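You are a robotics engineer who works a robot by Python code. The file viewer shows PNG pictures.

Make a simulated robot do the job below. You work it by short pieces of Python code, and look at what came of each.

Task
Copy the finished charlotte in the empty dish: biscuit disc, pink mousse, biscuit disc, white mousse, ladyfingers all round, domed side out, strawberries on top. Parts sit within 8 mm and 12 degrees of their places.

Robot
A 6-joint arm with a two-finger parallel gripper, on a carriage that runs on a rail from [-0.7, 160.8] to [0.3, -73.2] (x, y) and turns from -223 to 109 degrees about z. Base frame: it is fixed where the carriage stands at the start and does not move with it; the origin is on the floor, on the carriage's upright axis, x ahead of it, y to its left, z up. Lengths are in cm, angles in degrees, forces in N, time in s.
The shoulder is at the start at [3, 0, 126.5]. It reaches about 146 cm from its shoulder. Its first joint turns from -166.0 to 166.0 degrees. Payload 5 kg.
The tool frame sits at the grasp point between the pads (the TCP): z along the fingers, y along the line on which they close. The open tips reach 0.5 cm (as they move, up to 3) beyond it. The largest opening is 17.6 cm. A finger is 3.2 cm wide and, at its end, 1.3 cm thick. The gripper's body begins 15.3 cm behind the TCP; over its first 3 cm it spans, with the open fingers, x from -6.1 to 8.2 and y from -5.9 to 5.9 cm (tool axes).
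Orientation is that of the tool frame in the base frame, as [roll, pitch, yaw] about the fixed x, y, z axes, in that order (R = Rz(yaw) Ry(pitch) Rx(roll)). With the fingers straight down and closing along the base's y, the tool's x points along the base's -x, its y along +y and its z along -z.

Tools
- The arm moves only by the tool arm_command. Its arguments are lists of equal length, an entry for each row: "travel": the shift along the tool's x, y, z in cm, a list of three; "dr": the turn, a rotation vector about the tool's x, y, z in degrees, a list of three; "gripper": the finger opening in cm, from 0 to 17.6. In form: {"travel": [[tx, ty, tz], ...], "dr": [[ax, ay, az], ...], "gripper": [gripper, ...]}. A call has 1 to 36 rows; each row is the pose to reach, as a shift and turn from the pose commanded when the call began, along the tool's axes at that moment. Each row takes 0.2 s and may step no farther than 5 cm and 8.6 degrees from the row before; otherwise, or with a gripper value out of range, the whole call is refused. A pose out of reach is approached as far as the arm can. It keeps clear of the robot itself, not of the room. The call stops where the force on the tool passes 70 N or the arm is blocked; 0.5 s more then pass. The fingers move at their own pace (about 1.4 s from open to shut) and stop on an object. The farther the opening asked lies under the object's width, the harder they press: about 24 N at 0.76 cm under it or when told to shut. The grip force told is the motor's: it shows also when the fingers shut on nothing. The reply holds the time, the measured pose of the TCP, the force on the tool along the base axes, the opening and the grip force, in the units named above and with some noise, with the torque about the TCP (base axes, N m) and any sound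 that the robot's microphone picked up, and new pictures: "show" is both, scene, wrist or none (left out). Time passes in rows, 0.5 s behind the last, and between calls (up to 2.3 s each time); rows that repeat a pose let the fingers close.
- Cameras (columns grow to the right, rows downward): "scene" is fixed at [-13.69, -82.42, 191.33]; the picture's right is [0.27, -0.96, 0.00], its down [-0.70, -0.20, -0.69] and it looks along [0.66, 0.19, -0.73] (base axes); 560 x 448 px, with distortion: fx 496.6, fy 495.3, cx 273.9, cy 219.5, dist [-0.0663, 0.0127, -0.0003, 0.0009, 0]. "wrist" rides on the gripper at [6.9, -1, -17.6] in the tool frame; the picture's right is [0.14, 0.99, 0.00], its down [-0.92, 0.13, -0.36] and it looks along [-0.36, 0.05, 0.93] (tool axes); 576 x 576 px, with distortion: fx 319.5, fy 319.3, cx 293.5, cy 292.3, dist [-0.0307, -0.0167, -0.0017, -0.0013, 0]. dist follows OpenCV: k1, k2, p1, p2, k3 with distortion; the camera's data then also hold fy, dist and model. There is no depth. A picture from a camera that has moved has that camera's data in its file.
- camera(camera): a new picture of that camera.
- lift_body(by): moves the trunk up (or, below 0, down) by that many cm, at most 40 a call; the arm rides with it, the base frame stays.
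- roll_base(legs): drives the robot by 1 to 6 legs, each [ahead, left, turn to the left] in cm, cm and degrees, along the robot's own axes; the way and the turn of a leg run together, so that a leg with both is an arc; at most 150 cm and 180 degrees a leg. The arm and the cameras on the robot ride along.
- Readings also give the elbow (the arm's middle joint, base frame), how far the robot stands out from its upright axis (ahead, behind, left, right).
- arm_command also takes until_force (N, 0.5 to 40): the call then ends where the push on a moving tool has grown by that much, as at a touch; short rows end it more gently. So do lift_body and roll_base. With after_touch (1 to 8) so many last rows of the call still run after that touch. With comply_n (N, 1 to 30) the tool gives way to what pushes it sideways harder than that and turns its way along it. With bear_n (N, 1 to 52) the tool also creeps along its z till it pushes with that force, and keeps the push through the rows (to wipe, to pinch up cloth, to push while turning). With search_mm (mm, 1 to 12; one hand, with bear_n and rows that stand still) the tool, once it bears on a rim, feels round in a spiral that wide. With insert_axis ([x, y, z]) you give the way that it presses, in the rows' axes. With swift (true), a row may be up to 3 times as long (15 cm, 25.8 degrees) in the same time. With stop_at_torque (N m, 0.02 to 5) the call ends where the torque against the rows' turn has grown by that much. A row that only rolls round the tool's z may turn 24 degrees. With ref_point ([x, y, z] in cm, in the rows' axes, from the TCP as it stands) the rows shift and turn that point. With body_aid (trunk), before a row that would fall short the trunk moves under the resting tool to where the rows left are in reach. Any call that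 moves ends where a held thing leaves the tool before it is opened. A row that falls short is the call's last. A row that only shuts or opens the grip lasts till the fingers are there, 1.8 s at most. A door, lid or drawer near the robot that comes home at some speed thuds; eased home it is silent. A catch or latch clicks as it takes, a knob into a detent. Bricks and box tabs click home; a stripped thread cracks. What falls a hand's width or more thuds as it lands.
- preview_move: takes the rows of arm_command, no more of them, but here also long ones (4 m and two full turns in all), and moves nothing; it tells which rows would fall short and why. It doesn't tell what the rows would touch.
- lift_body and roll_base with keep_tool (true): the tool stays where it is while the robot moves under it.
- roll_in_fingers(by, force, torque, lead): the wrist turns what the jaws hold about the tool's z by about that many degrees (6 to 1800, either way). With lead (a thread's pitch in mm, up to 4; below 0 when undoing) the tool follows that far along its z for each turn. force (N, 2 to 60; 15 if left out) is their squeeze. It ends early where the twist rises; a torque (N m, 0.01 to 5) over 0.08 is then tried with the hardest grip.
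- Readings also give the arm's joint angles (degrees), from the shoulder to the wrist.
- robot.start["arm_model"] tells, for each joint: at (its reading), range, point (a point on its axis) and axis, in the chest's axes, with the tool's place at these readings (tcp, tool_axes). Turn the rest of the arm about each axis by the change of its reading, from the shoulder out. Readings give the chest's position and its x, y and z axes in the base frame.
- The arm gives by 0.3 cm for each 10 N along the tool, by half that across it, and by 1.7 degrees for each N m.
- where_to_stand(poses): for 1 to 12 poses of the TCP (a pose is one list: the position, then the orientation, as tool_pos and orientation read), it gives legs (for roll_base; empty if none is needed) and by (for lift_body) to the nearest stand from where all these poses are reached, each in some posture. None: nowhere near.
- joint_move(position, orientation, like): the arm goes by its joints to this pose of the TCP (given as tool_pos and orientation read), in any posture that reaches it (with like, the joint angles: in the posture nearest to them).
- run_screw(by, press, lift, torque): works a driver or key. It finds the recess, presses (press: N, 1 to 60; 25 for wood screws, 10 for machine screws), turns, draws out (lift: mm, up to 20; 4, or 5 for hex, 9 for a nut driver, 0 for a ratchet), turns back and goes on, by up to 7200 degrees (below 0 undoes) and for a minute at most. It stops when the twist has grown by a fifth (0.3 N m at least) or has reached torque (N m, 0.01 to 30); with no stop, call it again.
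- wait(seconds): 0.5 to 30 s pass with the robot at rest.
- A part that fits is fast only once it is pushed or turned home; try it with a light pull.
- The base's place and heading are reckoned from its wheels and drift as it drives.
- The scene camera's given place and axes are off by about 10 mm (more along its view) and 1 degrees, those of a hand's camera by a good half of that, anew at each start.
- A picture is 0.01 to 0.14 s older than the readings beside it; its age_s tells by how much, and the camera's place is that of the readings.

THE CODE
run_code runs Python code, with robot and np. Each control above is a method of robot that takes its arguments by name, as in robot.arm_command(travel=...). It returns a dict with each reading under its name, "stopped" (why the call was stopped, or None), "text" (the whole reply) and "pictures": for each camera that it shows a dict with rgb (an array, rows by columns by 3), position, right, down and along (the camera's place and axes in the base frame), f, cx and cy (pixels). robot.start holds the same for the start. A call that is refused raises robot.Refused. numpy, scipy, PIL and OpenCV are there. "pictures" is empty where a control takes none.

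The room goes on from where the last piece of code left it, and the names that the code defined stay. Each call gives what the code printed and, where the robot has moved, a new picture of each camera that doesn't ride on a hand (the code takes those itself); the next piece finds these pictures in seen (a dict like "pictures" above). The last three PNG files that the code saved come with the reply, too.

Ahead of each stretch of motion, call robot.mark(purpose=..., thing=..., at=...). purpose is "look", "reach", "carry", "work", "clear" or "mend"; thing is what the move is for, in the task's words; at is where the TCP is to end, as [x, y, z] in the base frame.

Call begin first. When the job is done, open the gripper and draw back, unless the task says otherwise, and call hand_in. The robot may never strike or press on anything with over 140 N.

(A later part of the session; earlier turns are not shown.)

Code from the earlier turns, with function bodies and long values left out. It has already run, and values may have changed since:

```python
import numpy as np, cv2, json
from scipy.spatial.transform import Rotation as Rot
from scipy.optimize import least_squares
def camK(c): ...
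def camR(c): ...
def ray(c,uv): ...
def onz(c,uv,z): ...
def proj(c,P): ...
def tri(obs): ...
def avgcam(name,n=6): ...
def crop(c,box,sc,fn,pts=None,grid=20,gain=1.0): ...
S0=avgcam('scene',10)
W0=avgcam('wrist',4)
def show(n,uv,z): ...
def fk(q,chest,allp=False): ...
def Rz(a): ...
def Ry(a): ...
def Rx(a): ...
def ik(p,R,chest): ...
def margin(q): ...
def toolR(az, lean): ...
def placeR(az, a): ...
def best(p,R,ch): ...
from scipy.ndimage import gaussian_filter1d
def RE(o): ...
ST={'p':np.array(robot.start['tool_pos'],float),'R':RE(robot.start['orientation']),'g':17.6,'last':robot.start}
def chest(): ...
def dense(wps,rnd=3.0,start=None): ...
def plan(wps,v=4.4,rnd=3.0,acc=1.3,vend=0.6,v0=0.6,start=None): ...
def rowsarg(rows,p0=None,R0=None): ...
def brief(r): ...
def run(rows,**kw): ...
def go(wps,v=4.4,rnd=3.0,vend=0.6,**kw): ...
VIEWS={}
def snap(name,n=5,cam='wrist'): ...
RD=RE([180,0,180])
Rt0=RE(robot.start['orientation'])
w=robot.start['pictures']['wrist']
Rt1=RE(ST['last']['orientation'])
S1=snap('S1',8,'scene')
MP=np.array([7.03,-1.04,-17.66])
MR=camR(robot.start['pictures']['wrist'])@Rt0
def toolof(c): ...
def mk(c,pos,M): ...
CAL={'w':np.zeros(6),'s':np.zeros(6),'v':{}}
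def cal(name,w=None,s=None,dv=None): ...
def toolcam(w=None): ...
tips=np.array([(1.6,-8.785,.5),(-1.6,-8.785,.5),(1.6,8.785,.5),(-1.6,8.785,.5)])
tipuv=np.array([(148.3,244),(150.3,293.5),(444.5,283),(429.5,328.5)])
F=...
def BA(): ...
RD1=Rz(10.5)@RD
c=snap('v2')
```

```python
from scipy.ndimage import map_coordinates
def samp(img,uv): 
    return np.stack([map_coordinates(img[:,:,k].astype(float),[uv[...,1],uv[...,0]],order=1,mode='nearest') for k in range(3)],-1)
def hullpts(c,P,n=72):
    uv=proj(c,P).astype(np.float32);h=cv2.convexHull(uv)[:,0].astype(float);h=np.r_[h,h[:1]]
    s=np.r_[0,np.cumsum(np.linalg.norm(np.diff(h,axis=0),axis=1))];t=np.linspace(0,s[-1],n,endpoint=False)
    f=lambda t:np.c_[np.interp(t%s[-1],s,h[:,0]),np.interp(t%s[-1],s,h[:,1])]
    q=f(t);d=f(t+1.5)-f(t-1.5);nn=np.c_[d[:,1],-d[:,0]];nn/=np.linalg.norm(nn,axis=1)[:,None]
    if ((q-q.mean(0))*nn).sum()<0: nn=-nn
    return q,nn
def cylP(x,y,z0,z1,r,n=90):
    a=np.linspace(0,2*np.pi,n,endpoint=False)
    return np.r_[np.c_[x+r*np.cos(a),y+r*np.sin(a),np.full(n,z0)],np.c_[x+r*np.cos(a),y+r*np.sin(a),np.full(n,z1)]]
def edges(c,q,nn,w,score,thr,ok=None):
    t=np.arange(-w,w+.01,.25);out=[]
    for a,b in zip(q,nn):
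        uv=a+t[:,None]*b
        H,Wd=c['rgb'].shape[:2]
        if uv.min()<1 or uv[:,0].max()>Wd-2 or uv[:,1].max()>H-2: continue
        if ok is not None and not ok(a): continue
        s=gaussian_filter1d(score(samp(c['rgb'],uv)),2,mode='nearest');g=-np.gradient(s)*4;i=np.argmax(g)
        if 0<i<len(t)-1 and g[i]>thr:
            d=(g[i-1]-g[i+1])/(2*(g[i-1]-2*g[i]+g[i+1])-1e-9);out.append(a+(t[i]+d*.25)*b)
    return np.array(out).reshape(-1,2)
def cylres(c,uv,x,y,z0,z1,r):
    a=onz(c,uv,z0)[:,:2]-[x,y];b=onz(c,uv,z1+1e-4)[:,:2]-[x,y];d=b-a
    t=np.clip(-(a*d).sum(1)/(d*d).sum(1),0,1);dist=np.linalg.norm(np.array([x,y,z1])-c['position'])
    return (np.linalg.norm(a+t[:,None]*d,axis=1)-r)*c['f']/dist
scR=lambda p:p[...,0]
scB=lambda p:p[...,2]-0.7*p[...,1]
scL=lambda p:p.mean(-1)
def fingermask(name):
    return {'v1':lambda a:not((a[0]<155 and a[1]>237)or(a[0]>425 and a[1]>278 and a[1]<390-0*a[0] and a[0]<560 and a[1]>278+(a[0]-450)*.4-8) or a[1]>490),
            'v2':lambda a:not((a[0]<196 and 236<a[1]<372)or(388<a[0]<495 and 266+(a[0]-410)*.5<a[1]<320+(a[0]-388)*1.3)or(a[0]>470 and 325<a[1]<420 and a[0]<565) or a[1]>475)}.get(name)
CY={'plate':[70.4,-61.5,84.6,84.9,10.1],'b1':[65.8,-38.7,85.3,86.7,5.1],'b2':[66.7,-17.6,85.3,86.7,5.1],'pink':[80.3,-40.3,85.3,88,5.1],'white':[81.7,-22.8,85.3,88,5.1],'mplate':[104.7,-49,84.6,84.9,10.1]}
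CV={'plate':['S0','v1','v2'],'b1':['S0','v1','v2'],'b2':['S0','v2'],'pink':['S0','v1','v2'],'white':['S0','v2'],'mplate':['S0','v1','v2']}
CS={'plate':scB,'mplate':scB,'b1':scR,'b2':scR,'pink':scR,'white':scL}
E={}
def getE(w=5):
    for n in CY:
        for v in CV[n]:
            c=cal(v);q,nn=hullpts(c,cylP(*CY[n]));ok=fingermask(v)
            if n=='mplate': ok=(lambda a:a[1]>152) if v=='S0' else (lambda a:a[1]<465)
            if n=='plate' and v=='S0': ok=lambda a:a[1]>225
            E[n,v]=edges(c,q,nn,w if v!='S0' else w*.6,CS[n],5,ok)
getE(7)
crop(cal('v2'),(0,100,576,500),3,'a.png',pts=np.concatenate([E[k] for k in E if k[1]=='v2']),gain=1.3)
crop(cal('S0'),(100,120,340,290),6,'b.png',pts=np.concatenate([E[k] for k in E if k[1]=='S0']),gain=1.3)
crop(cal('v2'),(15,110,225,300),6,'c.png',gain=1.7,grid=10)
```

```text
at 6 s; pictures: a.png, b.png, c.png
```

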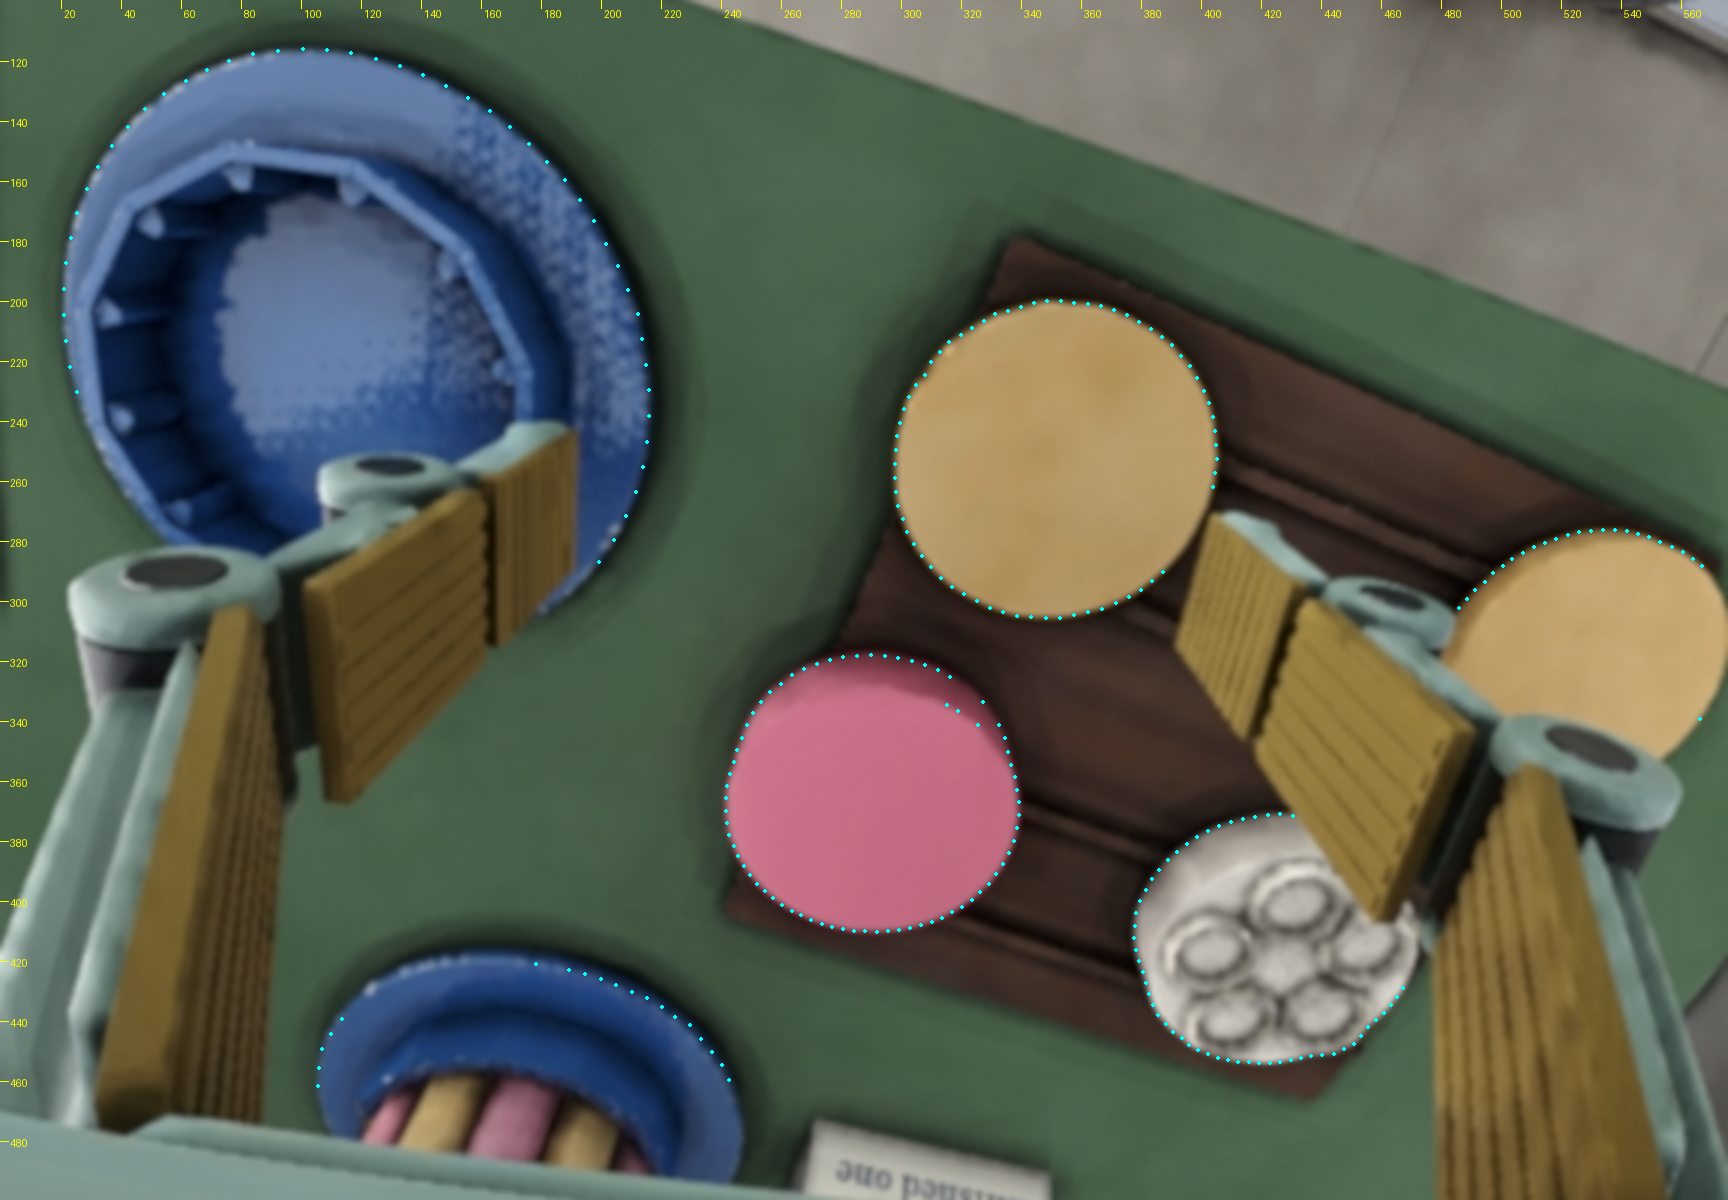

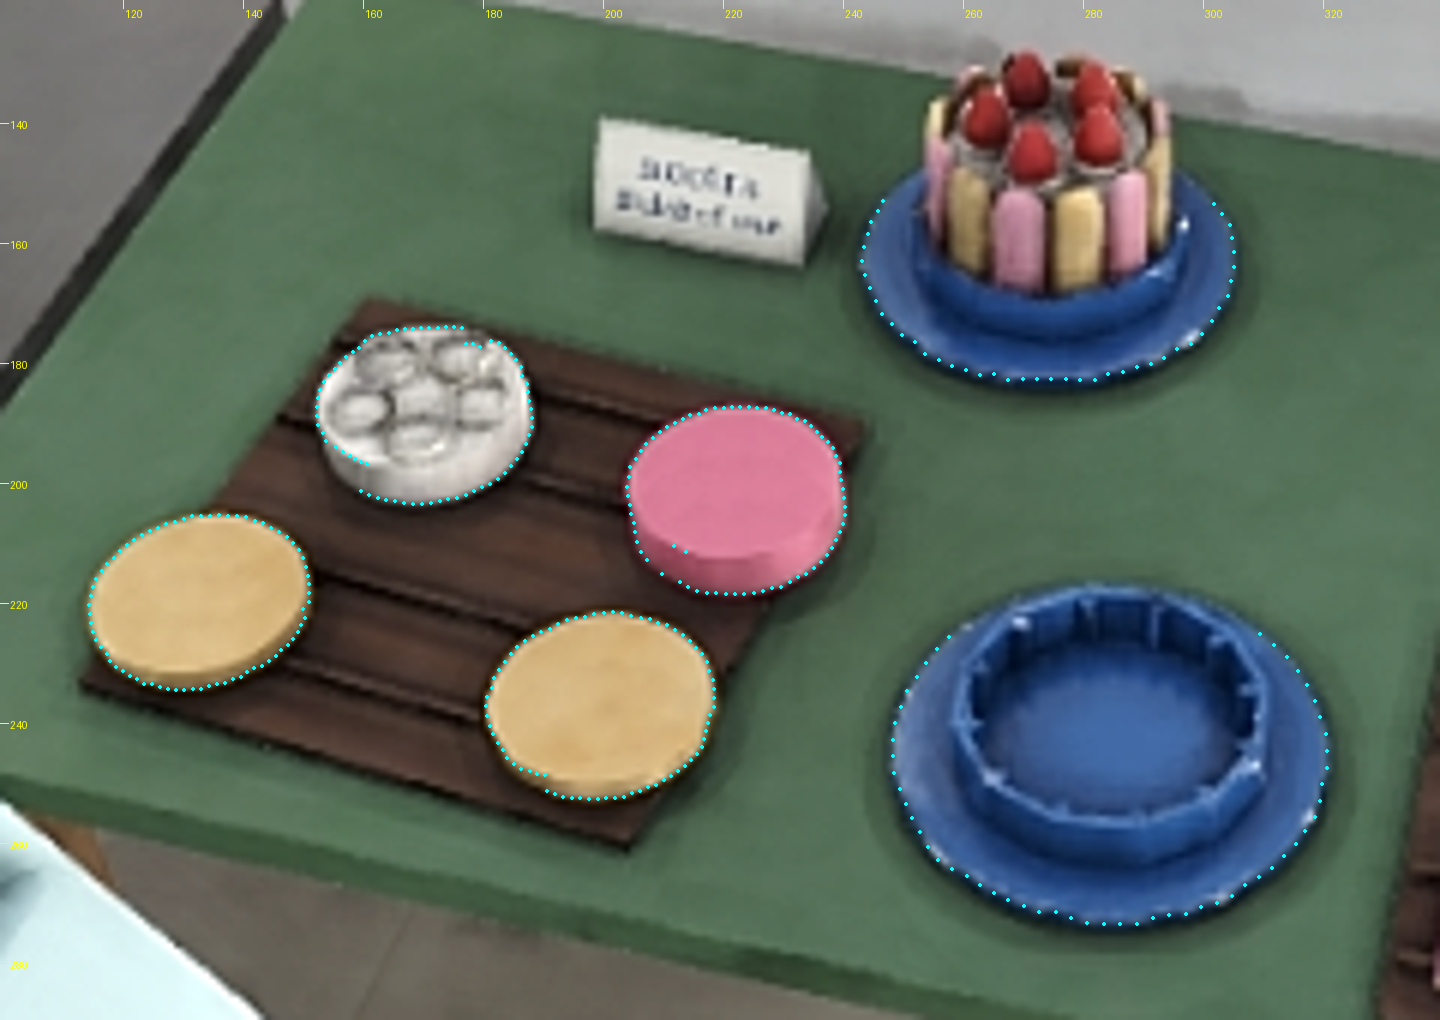

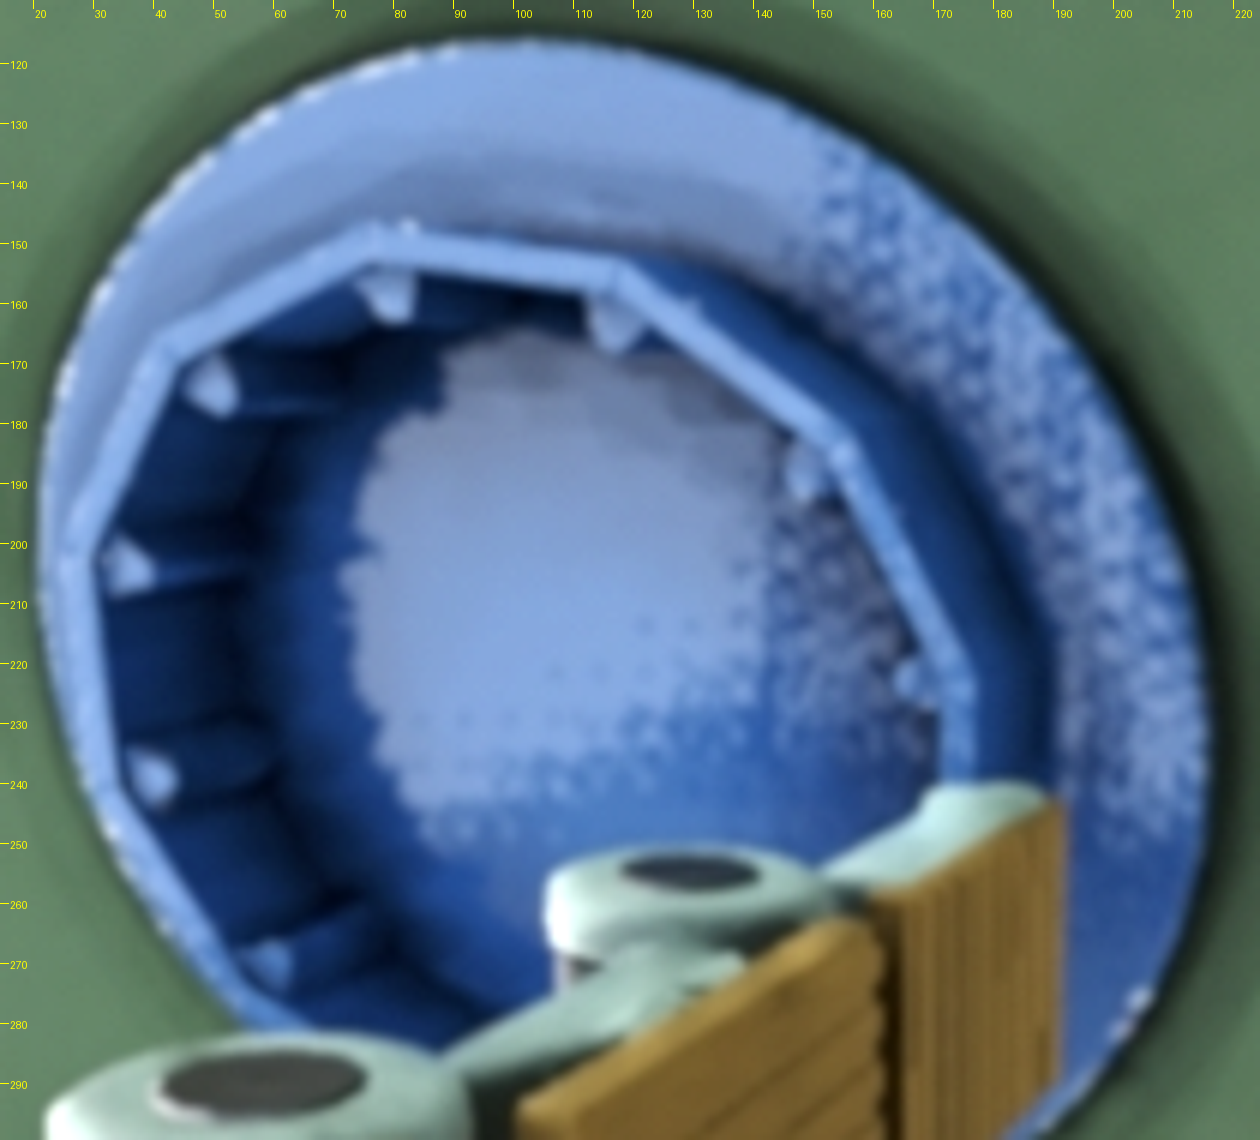

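```python
RIM={'v1':[(241,152),(278,150.3),(311,168.5),(328,201.5),(328,237),(312,266),(284.5,283),(251,284),(222,269),(200.5,240.5),(196.5,205),(210,173)],
'v2':[(26.7,201),(43,168.5),(77,150.5),(117.5,155.5),(155,184.5),(174,224),(32.5,240.5)]}
RP=[25.5,6.9,88.2]
def rimP(x,y,a,r,z):
    t=np.radians(a+30*np.arange(12));return np.c_[x+r*np.cos(t),y+r*np.sin(t),np.full(12,z)]
F['boardF']['v2']=(339.5,178);F['boardB']['v2']=(241,403);F['sg4']['v2']=(272,473.3);F['sg3']['v2']=(349.3,491)
TIP={17.57:tipuv,13.46:np.array([(191.5,243),(191.3,288),(404,270.5),(391,315)])}
def BA2(verbose=True):
    global RP
    names=list(F);X0=np.array([tri([(cal(v),uv) for v,uv in F[n].items()])[0] for n in names])
    cn=list(CY);wv=sorted({v for n in F for v in F[n]}|{k[1] for k in E});wv=[v for v in wv if VIEWS[v]['rgb'].shape[0]!=448];tg=list(TIP)
    sz=np.cumsum([6,6,len(tg),3,5*len(cn),6*len(wv)])
    def res(x):
        w,s,tz,rp,cy,dv,X=np.split(x,sz);X=X.reshape(-1,3);cy=dict(zip(cn,cy.reshape(-1,5)));dv=dv.reshape(-1,6)
        C={v:cal(v,w,s,d) for v,d in zip(wv,dv)};C['S0']=cal('S0',w,s)
        r=[w[:3]/.5,w[3:]/.6,s[:3]/1.0,s[3:]/1.,[(tz[0]-.5)/.1],dv[:,:3].ravel()/.03,dv[:,3:].ravel()/.05]
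        for n,P in zip(names,X):
            for v,uv in F[n].items(): r.append((proj(C[v],P)[0]-uv)/1.)
        for g,z in zip(tg,tz):
            r.append(((proj(toolcam(w),np.array([(1.55,-g/2,z),(-1.55,-g/2,z),(1.55,g/2,z),(-1.55,g/2,z)]))-TIP[g])/1.5).ravel())
        p,R=toolof(VIEWS['v1'])
        r.append(((proj(C['S0'],p+np.array([(1.6,9.4,.5),(1.6,-9.4,.5)])@R.T)-[(235.3,187),(308.8,201.3)])/1).ravel())
        for (n,v),uv in E.items():
            if len(uv): r.append(cylres(C[v],uv,*cy[n])/.8)
        for v,uv in RIM.items():
            q=proj(C[v],rimP(*cy['plate'][:2],*rp));uv=np.array(uv);i=np.argmin(np.linalg.norm(uv[:,None]-q[None],axis=2),1);r.append(((q[i]-uv)/.6).ravel())
        r.append([(cy['plate'][3]-cy['plate'][2]-.2)/.05,(cy['mplate'][3]-cy['mplate'][2]-.2)/.05,(cy['mplate'][4]-cy['plate'][4])/.03,(cy['mplate'][2]-cy['plate'][2])/.05])
        r.append([(cy[k][2]-cy['b1'][2])/.1 for k in('b2','pink','white')])
        return np.concatenate(r)
    x0=np.r_[CAL['w'],CAL['s'],[.5+(17.57-g)*.3 for g in tg],RP,np.array([CY[n] for n in cn]).ravel(),np.zeros(6*len(wv)),X0.ravel()]
    o=least_squares(res,x0,loss='soft_l1');w,s,tz,rp,cy,dv,X=np.split(o.x,sz)
    CAL['w'],CAL['s']=w,s;RP=rp
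    for v,d in zip(wv,dv.reshape(-1,6)): CAL['v'][v]=d
    for n,q in zip(cn,cy.reshape(-1,5)): CY[n]=q;print(n,q.round(2),[(v,round(float(np.median(np.abs(cylres(cal(v),E[n,v],*q)))),2)) for v in CV[n] if len(E[n,v])])
    print('w',w.round(2),'s',s.round(2),'tip',dict(zip(tg,tz.round(2))),'rim',rp.round(2),o.cost,dv.round(2))
    if verbose:
        for n,P in zip(names,X.reshape(-1,3)): print(n,P.round(2),[(proj(cal(v),P)[0]-uv).round(1).tolist() for v,uv in F[n].items()])
BA2(False);getE(3);BA2()
x,y=CY['plate'][:2]
for v in('v1','v2'):
    pts=np.r_[rimP(x,y,*RP),rimP(x,y,RP[0],5.8,RP[2]-.3),rimP(x,y,RP[0],5.8,85.0),rimP(x,y,RP[0]+15,6.4,85.0)]
    crop(cal(v),(15,110,225,300) if v=='v2' else (170,110,360,310),6,v+'.png',gain=2.2,grid=10,pts=proj(cal(v),pts))
```

```text
plate [ 70.86 -61.65  84.59  84.77  10.03] [('S0', 0.19), ('v1', 0.13), ('v2', 0.14)]
b1 [ 66.01 -38.56  85.28  86.27   5.22] [('S0', 0.16), ('v1', 0.1), ('v2', 0.08)]
b2 [ 66.9  -17.51  85.21  86.3    5.15] [('S0', 0.11), ('v2', 0.1)]
pink [ 79.56 -40.4   85.33  87.79   5.21] [('S0', 0.11), ('v1', 0.15), ('v2', 0.17)]
white [ 81.07 -23.25  85.29  87.79   5.16] [('S0', 0.21), ('v2', 0.21)]
mplate [103.48 -49.6   84.59  84.78  10.06] [('S0', 0.28), ('v1', 0.23), ('v2', 0.41)]
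w [-0.4   0.18  0.11  0.59  0.14  0.25] s [-1.06  0.2  -0.55 -0.39  0.79 -0.19] tip {17.57: np.float64(0.48), 13.46: np.float64(1.99)} rim [24.45  7.1  87.59] 136.36253885504593 [-0.    0.    0.    0.   -0.    0.    0.01  0.   -0.01  0.01  0.02 -0.01
 -0.   -0.    0.01 -0.01 -0.02  0.01]
plate [ 70.85 -61.67  84.59  84.79  10.03] [('S0', 0.15), ('v1', 0.12), ('v2', 0.09)]
b1 [ 66.01 -38.57  85.23  86.21   5.22] [('S0', 0.15), ('v1', 0.09), ('v2', 0.12)]
b2 [ 66.9  -17.53  85.18  86.25   5.16] [('S0', 0.11), ('v2', 0.1)]
pink [ 79.54 -40.42  85.26  87.79   5.22] [('S0', 0.12), ('v1', 0.07), ('v2', 0.07)]
white [ 81.1  -23.2   85.23  87.66   5.22] [('S0', 0.13), ('v2', 0.15)]
mplate [103.28 -49.71  84.59  84.8   10.04] [('S0', 0.2), ('v1', 0.15), ('v2', 0.26)]
w [-0.41  0.22  0.11  0.68  0.16  0.26] s [-0.78  0.24 -0.28 -0.4   0.97 -0.22] tip {17.57: np.float64(0.48), 13.46: np.float64(2.0)} rim [24.45  7.1  87.6 ] 62.78716290158486 [-0.    0.    0.    0.   -0.    0.    0.01  0.01 -0.01  0.    0.04 -0.03
 -0.01 -0.01  0.02 -0.   -0.04  0.02]
trayF [ 59.38 -76.54  84.29] [[-0.4, 0.6], [-0.1, 0.1], [-0.2, 0.3]]
trayB [ 84.23 -75.42  84.47] [[0.0, -0.0], [0.0, -0.0]]
trayF2 [  61.69 -110.6    83.93] [[-0.1, -0.2], [-0.1, -0.2]]
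boardF [ 59.66 -42.1   84.19] [[-0.4, 0.3], [0.3, -0.2], [1.5, -0.2], [-1.2, 0.2]]
boardF2 [ 62.08 -13.06  83.7 ] [[-0.1, 0.0], [-0.1, 0.0]]
boardB [ 88.66 -44.08  84.14] [[-0.0, -0.1], [-0.3, -0.8], [0.2, 0.7]]
slabB [ 96.9  -80.18  85.21] [[0.1, -0.3], [0.0, -0.1]]
slabF [ 90.03 -79.81  85.  ] [[-0.4, 0.6], [-0.1, 0.2]]
sg1 [101.82 -24.92  89.94] [[0.0, -0.2], [0.0, -0.1]]
sg2 [102.27 -36.66  89.7 ] [[0.0, -0.0], [0.0, -0.0]]
sg3 [ 99.26 -24.98  84.05] [[0.0, -0.1], [-0.1, -0.2], [0.1, 0.2]]
sg4 [ 99.71 -36.72  83.8 ] [[-0.5, 0.2], [-0.1, -0.0], [-0.1, 0.1]]
at 6 s; pictures: v1.png, v2.png
```

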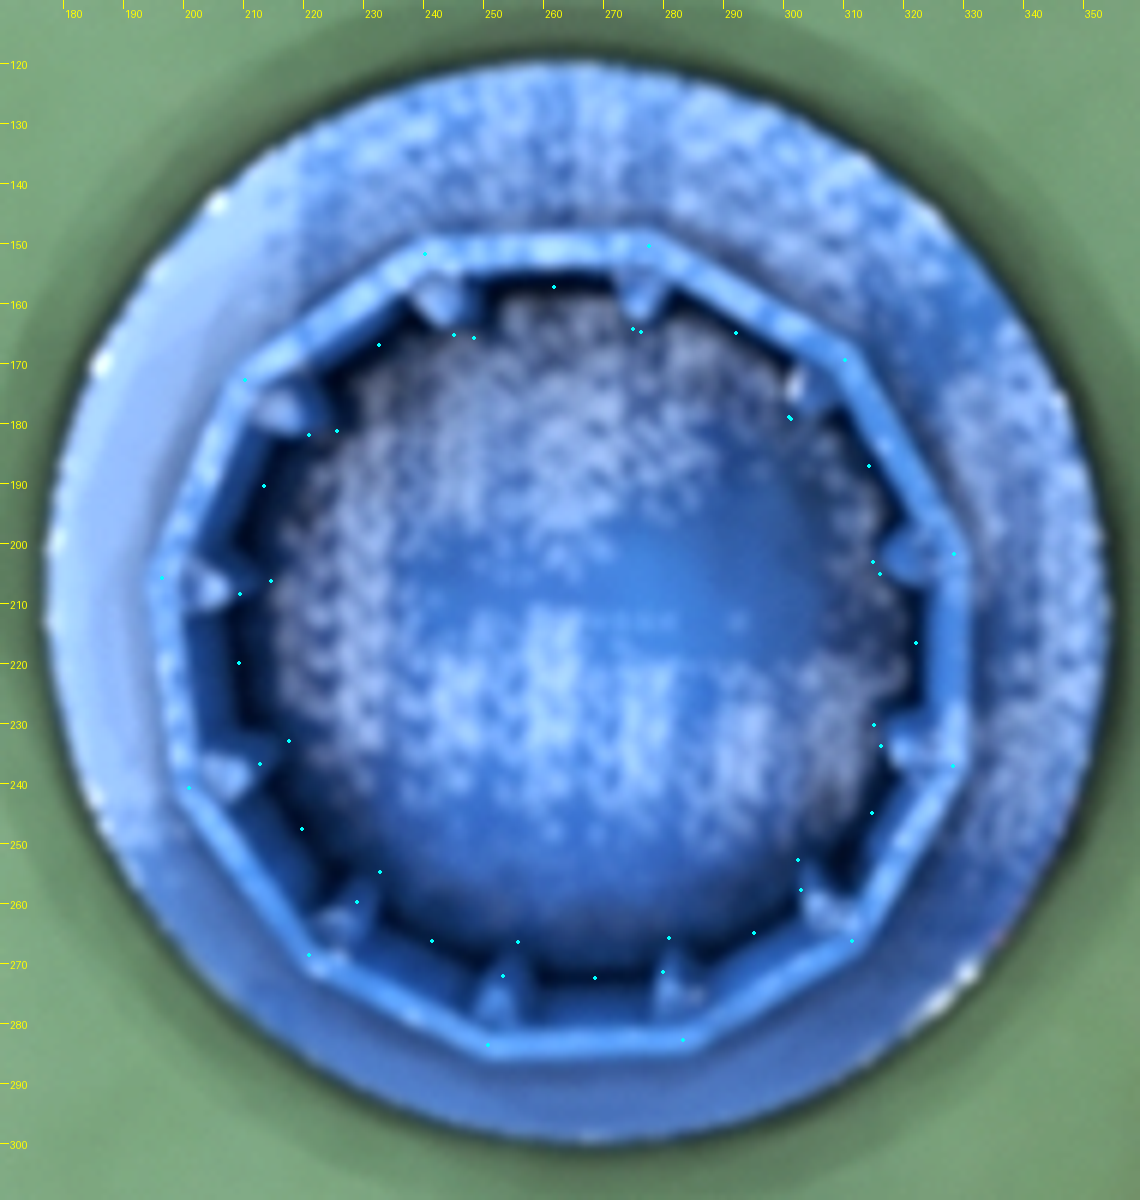

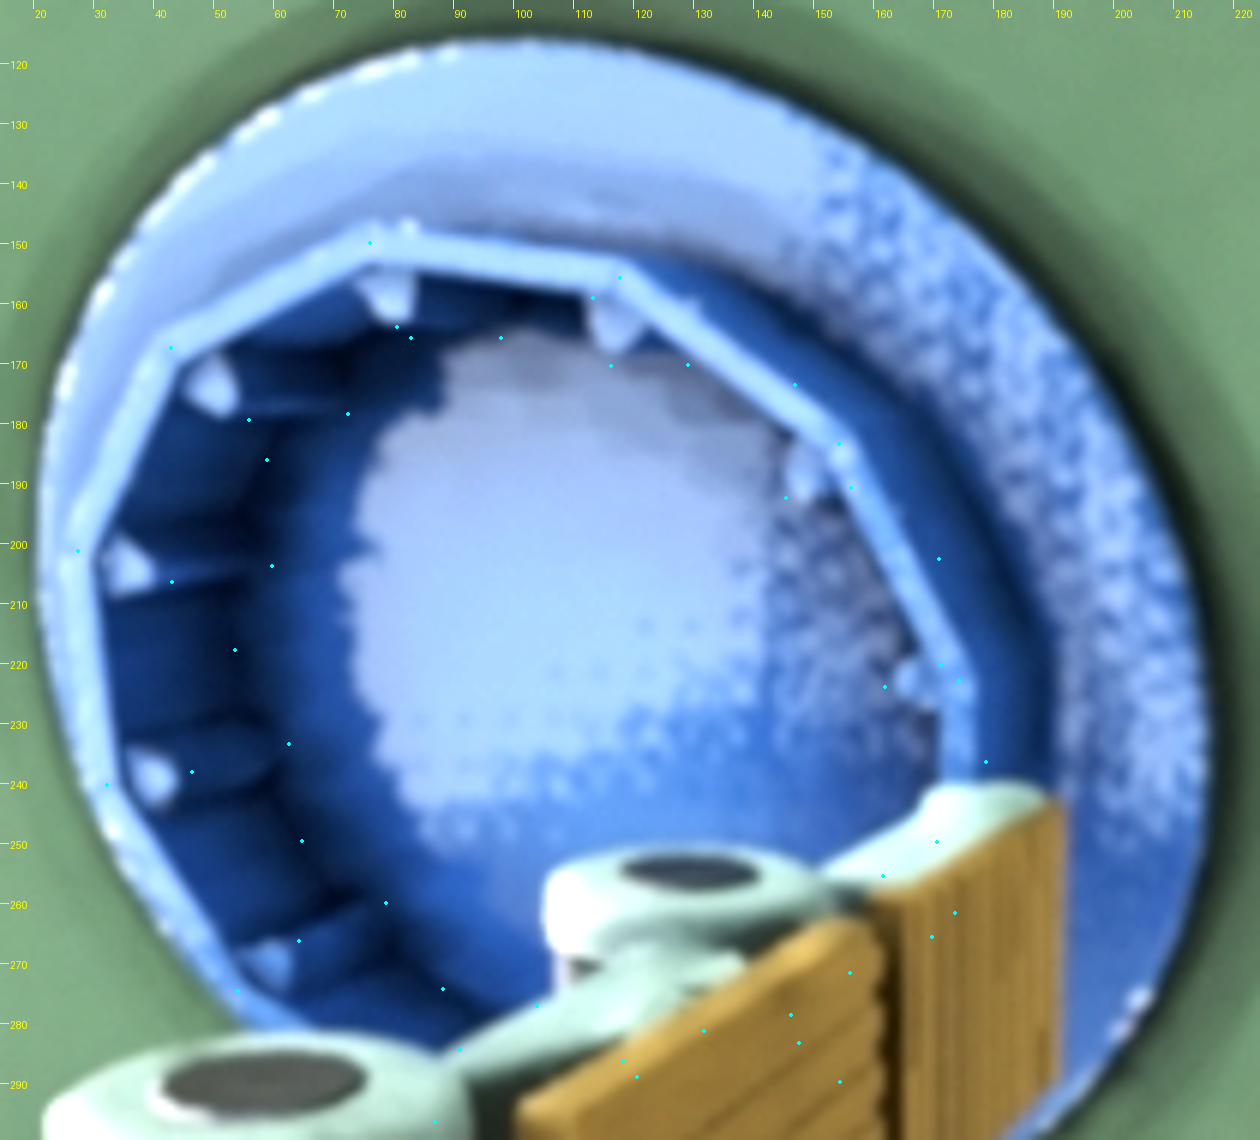

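```python
def tipz(g): return 3-(8.6-np.sqrt(8.6**2-(g/2-2.7)**2))
RD1=Rz(9.45)@RD
b=CY['b1'];T=[b[0],b[1],85.65+tipz(10.2)]
robot.mark(purpose='reach',thing='biscuit disc',at=T)
r=go([([b[0],b[1],93],RD1,12.2),(T,RD1,12.0)],vend=.3)
c=snap('v3');c=cal('v3')
crop(c,(100,120,500,420),4,'a.png',gain=1.3,pts=proj(c,cylP(*CY['b1'],n=36)))
S=snap('S',6,'scene');crop(S,(160,170,250,270),10,'b.png',gain=1.3)
```

```text
t 8.0 pos [66.24, -38.61, 88.35] ori [179.8, -0.1, -170.7] F [-0.2, -0.2, -1.3] M [-0.01, 0.05, 0.02] grip 12.05 0.0 q [31.5, 50.8, 0.0, 108.5, 0.0, 20.8, -40.7] chest [0.03, 0.09, 126.44]  
  >> joints allow a turn about the tool's z of: [210.0, -130.0]
   err [ 0.23 -0.04  0.04] [ 0.18  0.13 -0.15]
at 8 s; pictures: scene, a.png, b.png
```

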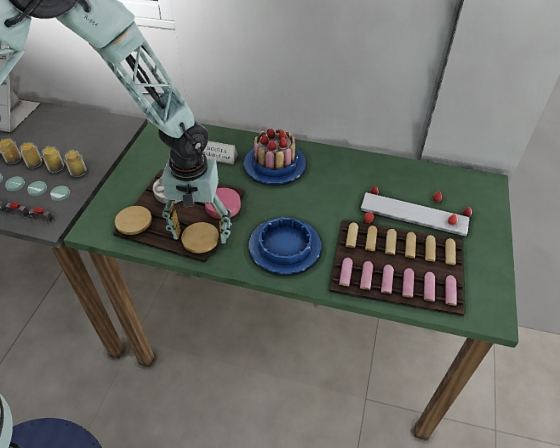

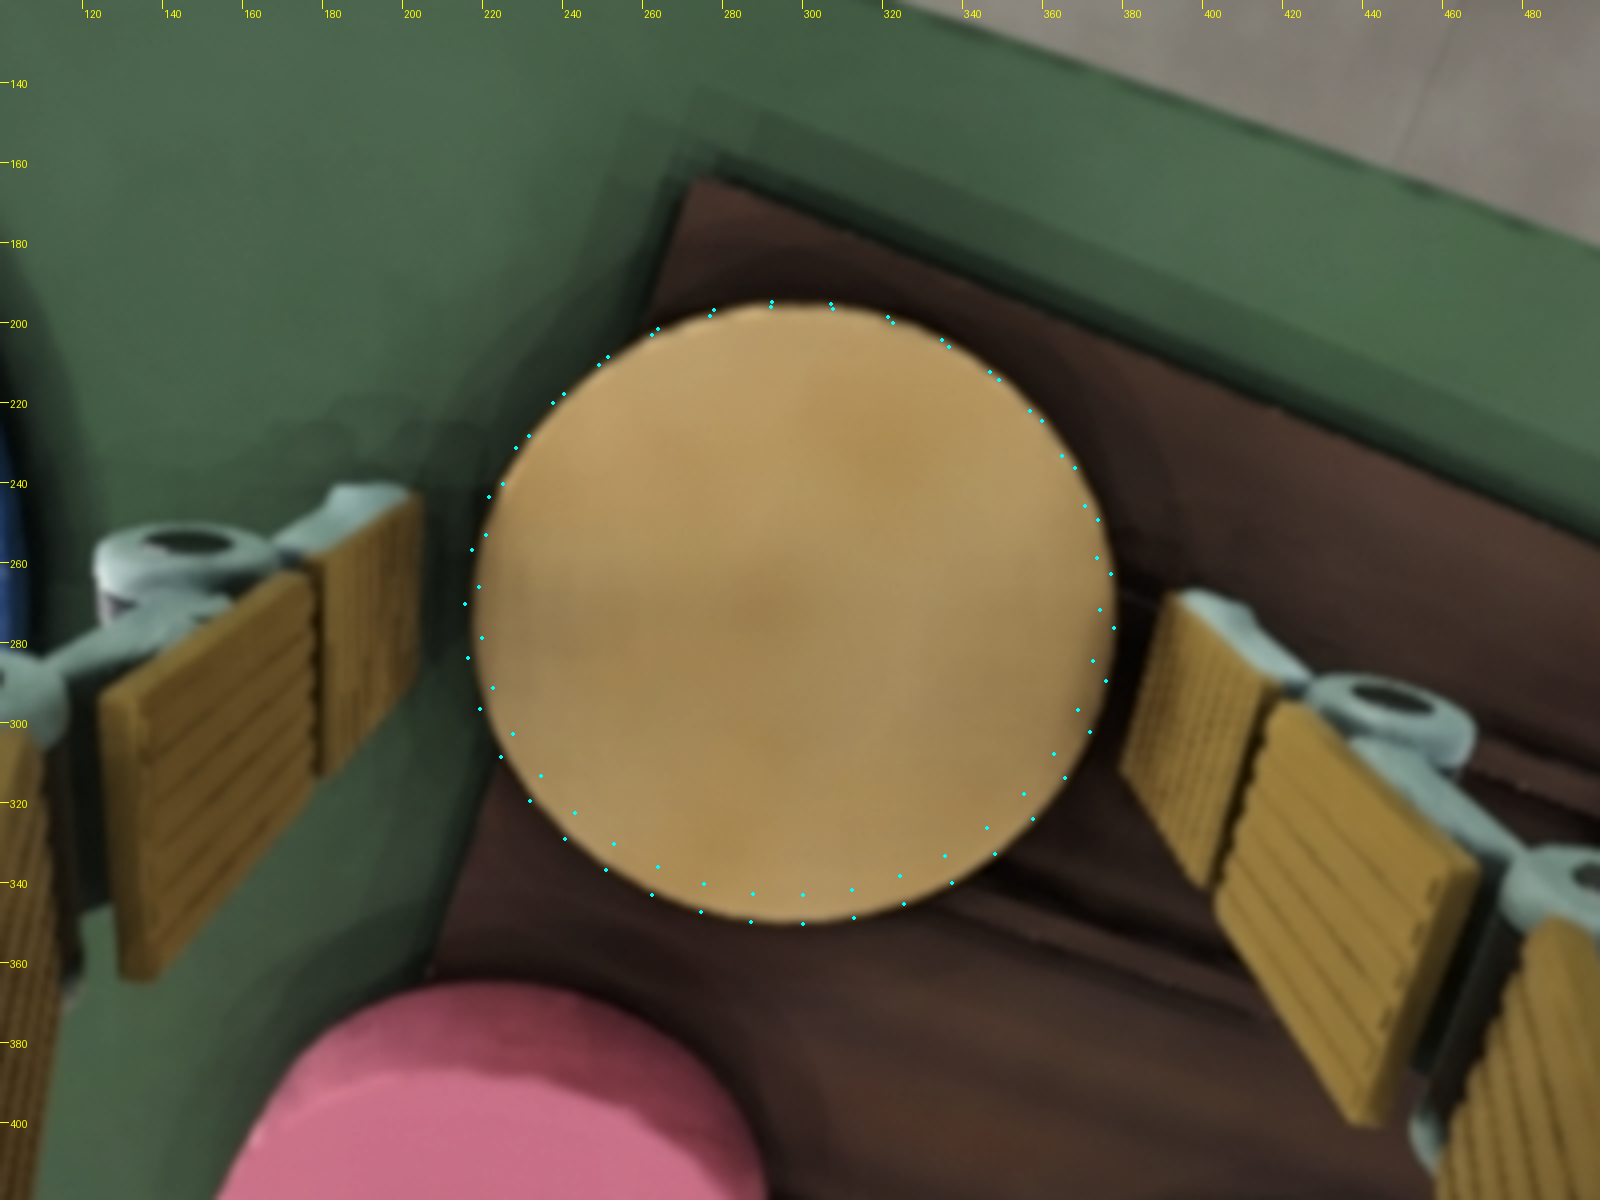

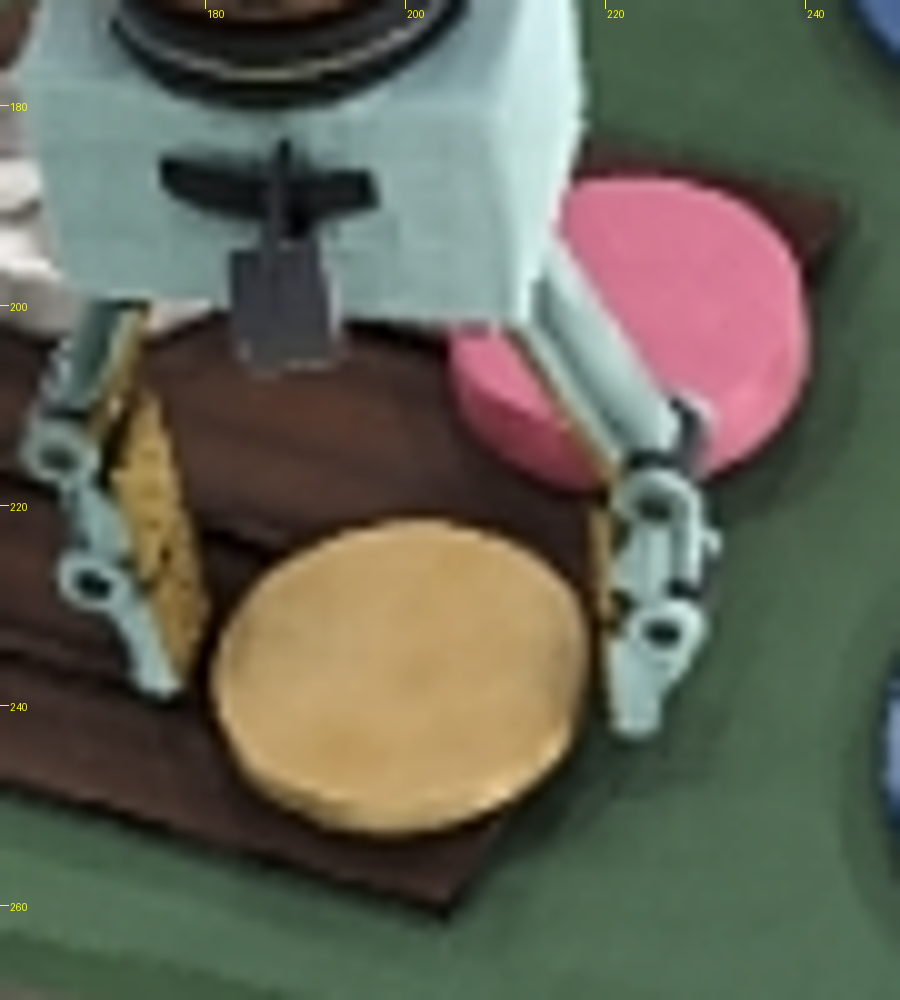

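```python
TIP[12.05]=np.array([(205,243),(204.7,287),(392,268),(379.5,311.5)])
CV['b1'].append('v3');F['boardF']['v3']=(274,163)
c=cal('v3');q,nn=hullpts(c,cylP(*CY['b1']));E['b1','v3']=edges(c,q,nn,4,scR,5)
BA2(False)
def grip(g,**kw):
    r=run([(ST['p'],ST['R'],g)],**kw);return r
r=grip(9.95)
c=snap('v3b');c=cal('v3b');crop(c,(150,170,450,380),4,'a.png',gain=1.3)
```

```text
plate [ 70.88 -61.71  84.46  84.67  10.06] [('S0', 0.16), ('v1', 0.12), ('v2', 0.1)]
b1 [ 66.05 -38.5   85.07  86.03   5.24] [('S0', 0.12), ('v1', 0.09), ('v2', 0.13), ('v3', 0.13)]
b2 [ 66.94 -17.39  85.02  86.1    5.18] [('S0', 0.1), ('v2', 0.1)]
pink [ 79.63 -40.38  85.11  87.65   5.24] [('S0', 0.14), ('v1', 0.08), ('v2', 0.08)]
white [ 81.2  -23.08  85.07  87.51   5.24] [('S0', 0.13), ('v2', 0.15)]
mplate [103.44 -49.72  84.46  84.67  10.07] [('S0', 0.19), ('v1', 0.14), ('v2', 0.27)]
w [-0.41  0.23  0.1   0.71  0.17  0.29] s [-1.11  0.19 -0.03 -0.43  0.95 -0.24] tip {17.57: np.float64(0.48), 13.46: np.float64(1.99), 12.05: np.float64(2.4)} rim [24.42  7.13 87.49] 69.2128534036834 [-0.    0.   -0.    0.    0.01  0.01  0.02 -0.   -0.02 -0.01  0.02 -0.04
 -0.    0.02 -0.    0.01 -0.03  0.03 -0.01 -0.02  0.03 -0.    0.    0.  ]
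t 8.7 pos [66.24, -38.6, 88.36] ori [179.9, -0.1, -170.7] F [0.6, 1.1, 0.2] M [-0.04, -0.01, 0.01] grip 10.26 9.7 q [31.5, 50.8, 0.0, 108.5, -0.1, 20.8, -40.6] chest [0.01, 0.09, 126.44]  
  >> mean force: [-0.3, 0.4, 0.2]
  >> joints allow a turn about the tool's z of: [210.0, -130.0]
   err [ 0.23 -0.03  0.05] [ 0.08  0.11 -0.15]
at 9 s; pictures: scene, a.png
```

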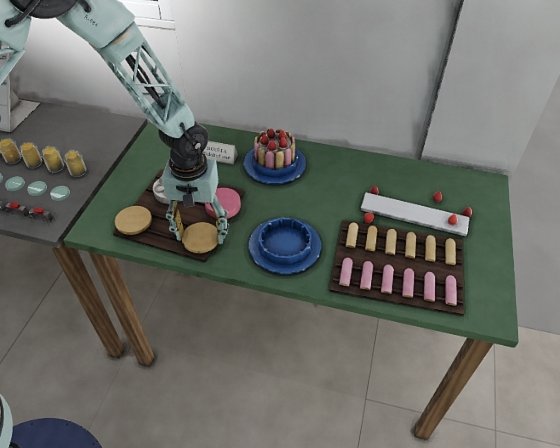

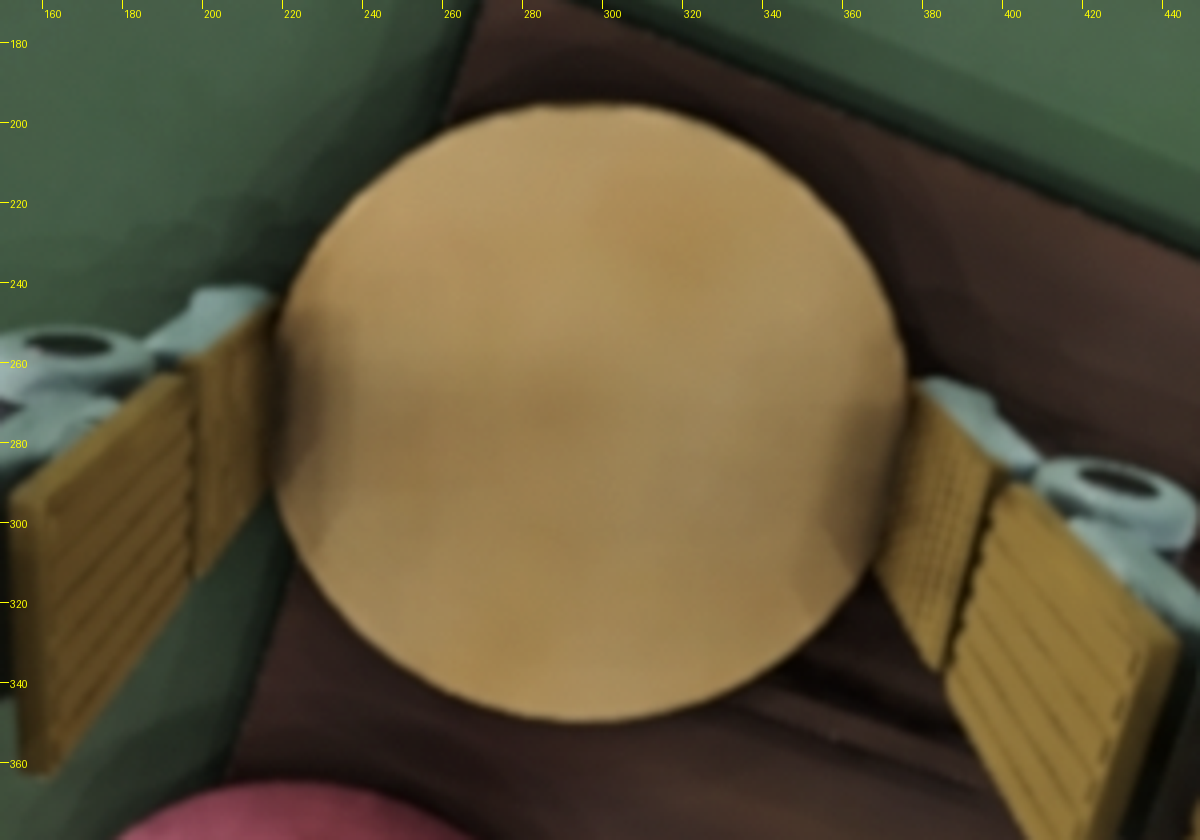

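```python
D=CY['plate'][:2].copy()
T=[D[0],D[1],91.3]
robot.mark(purpose='carry',thing='biscuit disc',at=[D[0],D[1],90.3])
p=ST['p']
r=go([([p[0],p[1],94],None,None),([D[0],D[1],95],None,None),(T,None,None)],v=3.8,vend=.3)
c=snap('v4');c=cal('v4');x,y=D
crop(c,(130,130,470,420),4,'a.png',gain=1.6,pts=proj(c,rimP(x,y,*RP)))
S=snap('S',6,'scene');crop(S,(240,180,330,285),10,'b.png',gain=1.3)
def heldisc(name,z0,z1,r,score=scR,ok=None,w=5,free_z=False):
    c=cal(name);p,R=toolof(VIEWS[name]);x=np.array([p[0],p[1],0.])
    for it in range(2):
        q,nn=hullpts(c,cylP(x[0],x[1],z0+x[2],z1+x[2],r));e=edges(c,q,nn,w,score,5,ok)
        x=least_squares(lambda x:np.r_[cylres(c,e,x[0],x[1],z0+x[2],z1+x[2],r),x[2]/(1 if free_z else .001)],x,loss='soft_l1',f_scale=.4).x
    return x,p,len(e),np.median(np.abs(cylres(c,e,x[0],x[1],z0+x[2],z1+x[2],r)))
print(heldisc('v3b',85.07,86.03,5.24,free_z=True))
print(heldisc('v4',88.07,89.03,5.24,free_z=True))
```

```text
t 11.4 pos [71.0, -61.78, 91.35] ori [179.9, -0.1, -170.7] F [0.1, 0.3, 0.6] M [-0.02, 0.0, -0.01] grip 10.26 9.3 q [42.2, 58.0, 0.0, 80.7, -0.2, 41.3, -51.4] chest [-0.0, 0.1, 126.44]  
  >> joints allow a turn about the tool's z of: [220.0, -120.0]
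   err [ 0.12 -0.07  0.05] [ 0.08  0.11 -0.15]
(array([ 6.60733647e+01, -3.86075788e+01, -1.56591520e-02]), array([ 66.02965451, -38.61429891,  88.17674131]), 69, np.float64(0.17590567222907252))
(array([ 71.010022  , -61.75886067,   0.14138439]), array([ 70.98254415, -61.76384059,  91.31127973]), 65, np.float64(0.18461204597650435))
at 11 s; pictures: scene, a.png, b.png
```

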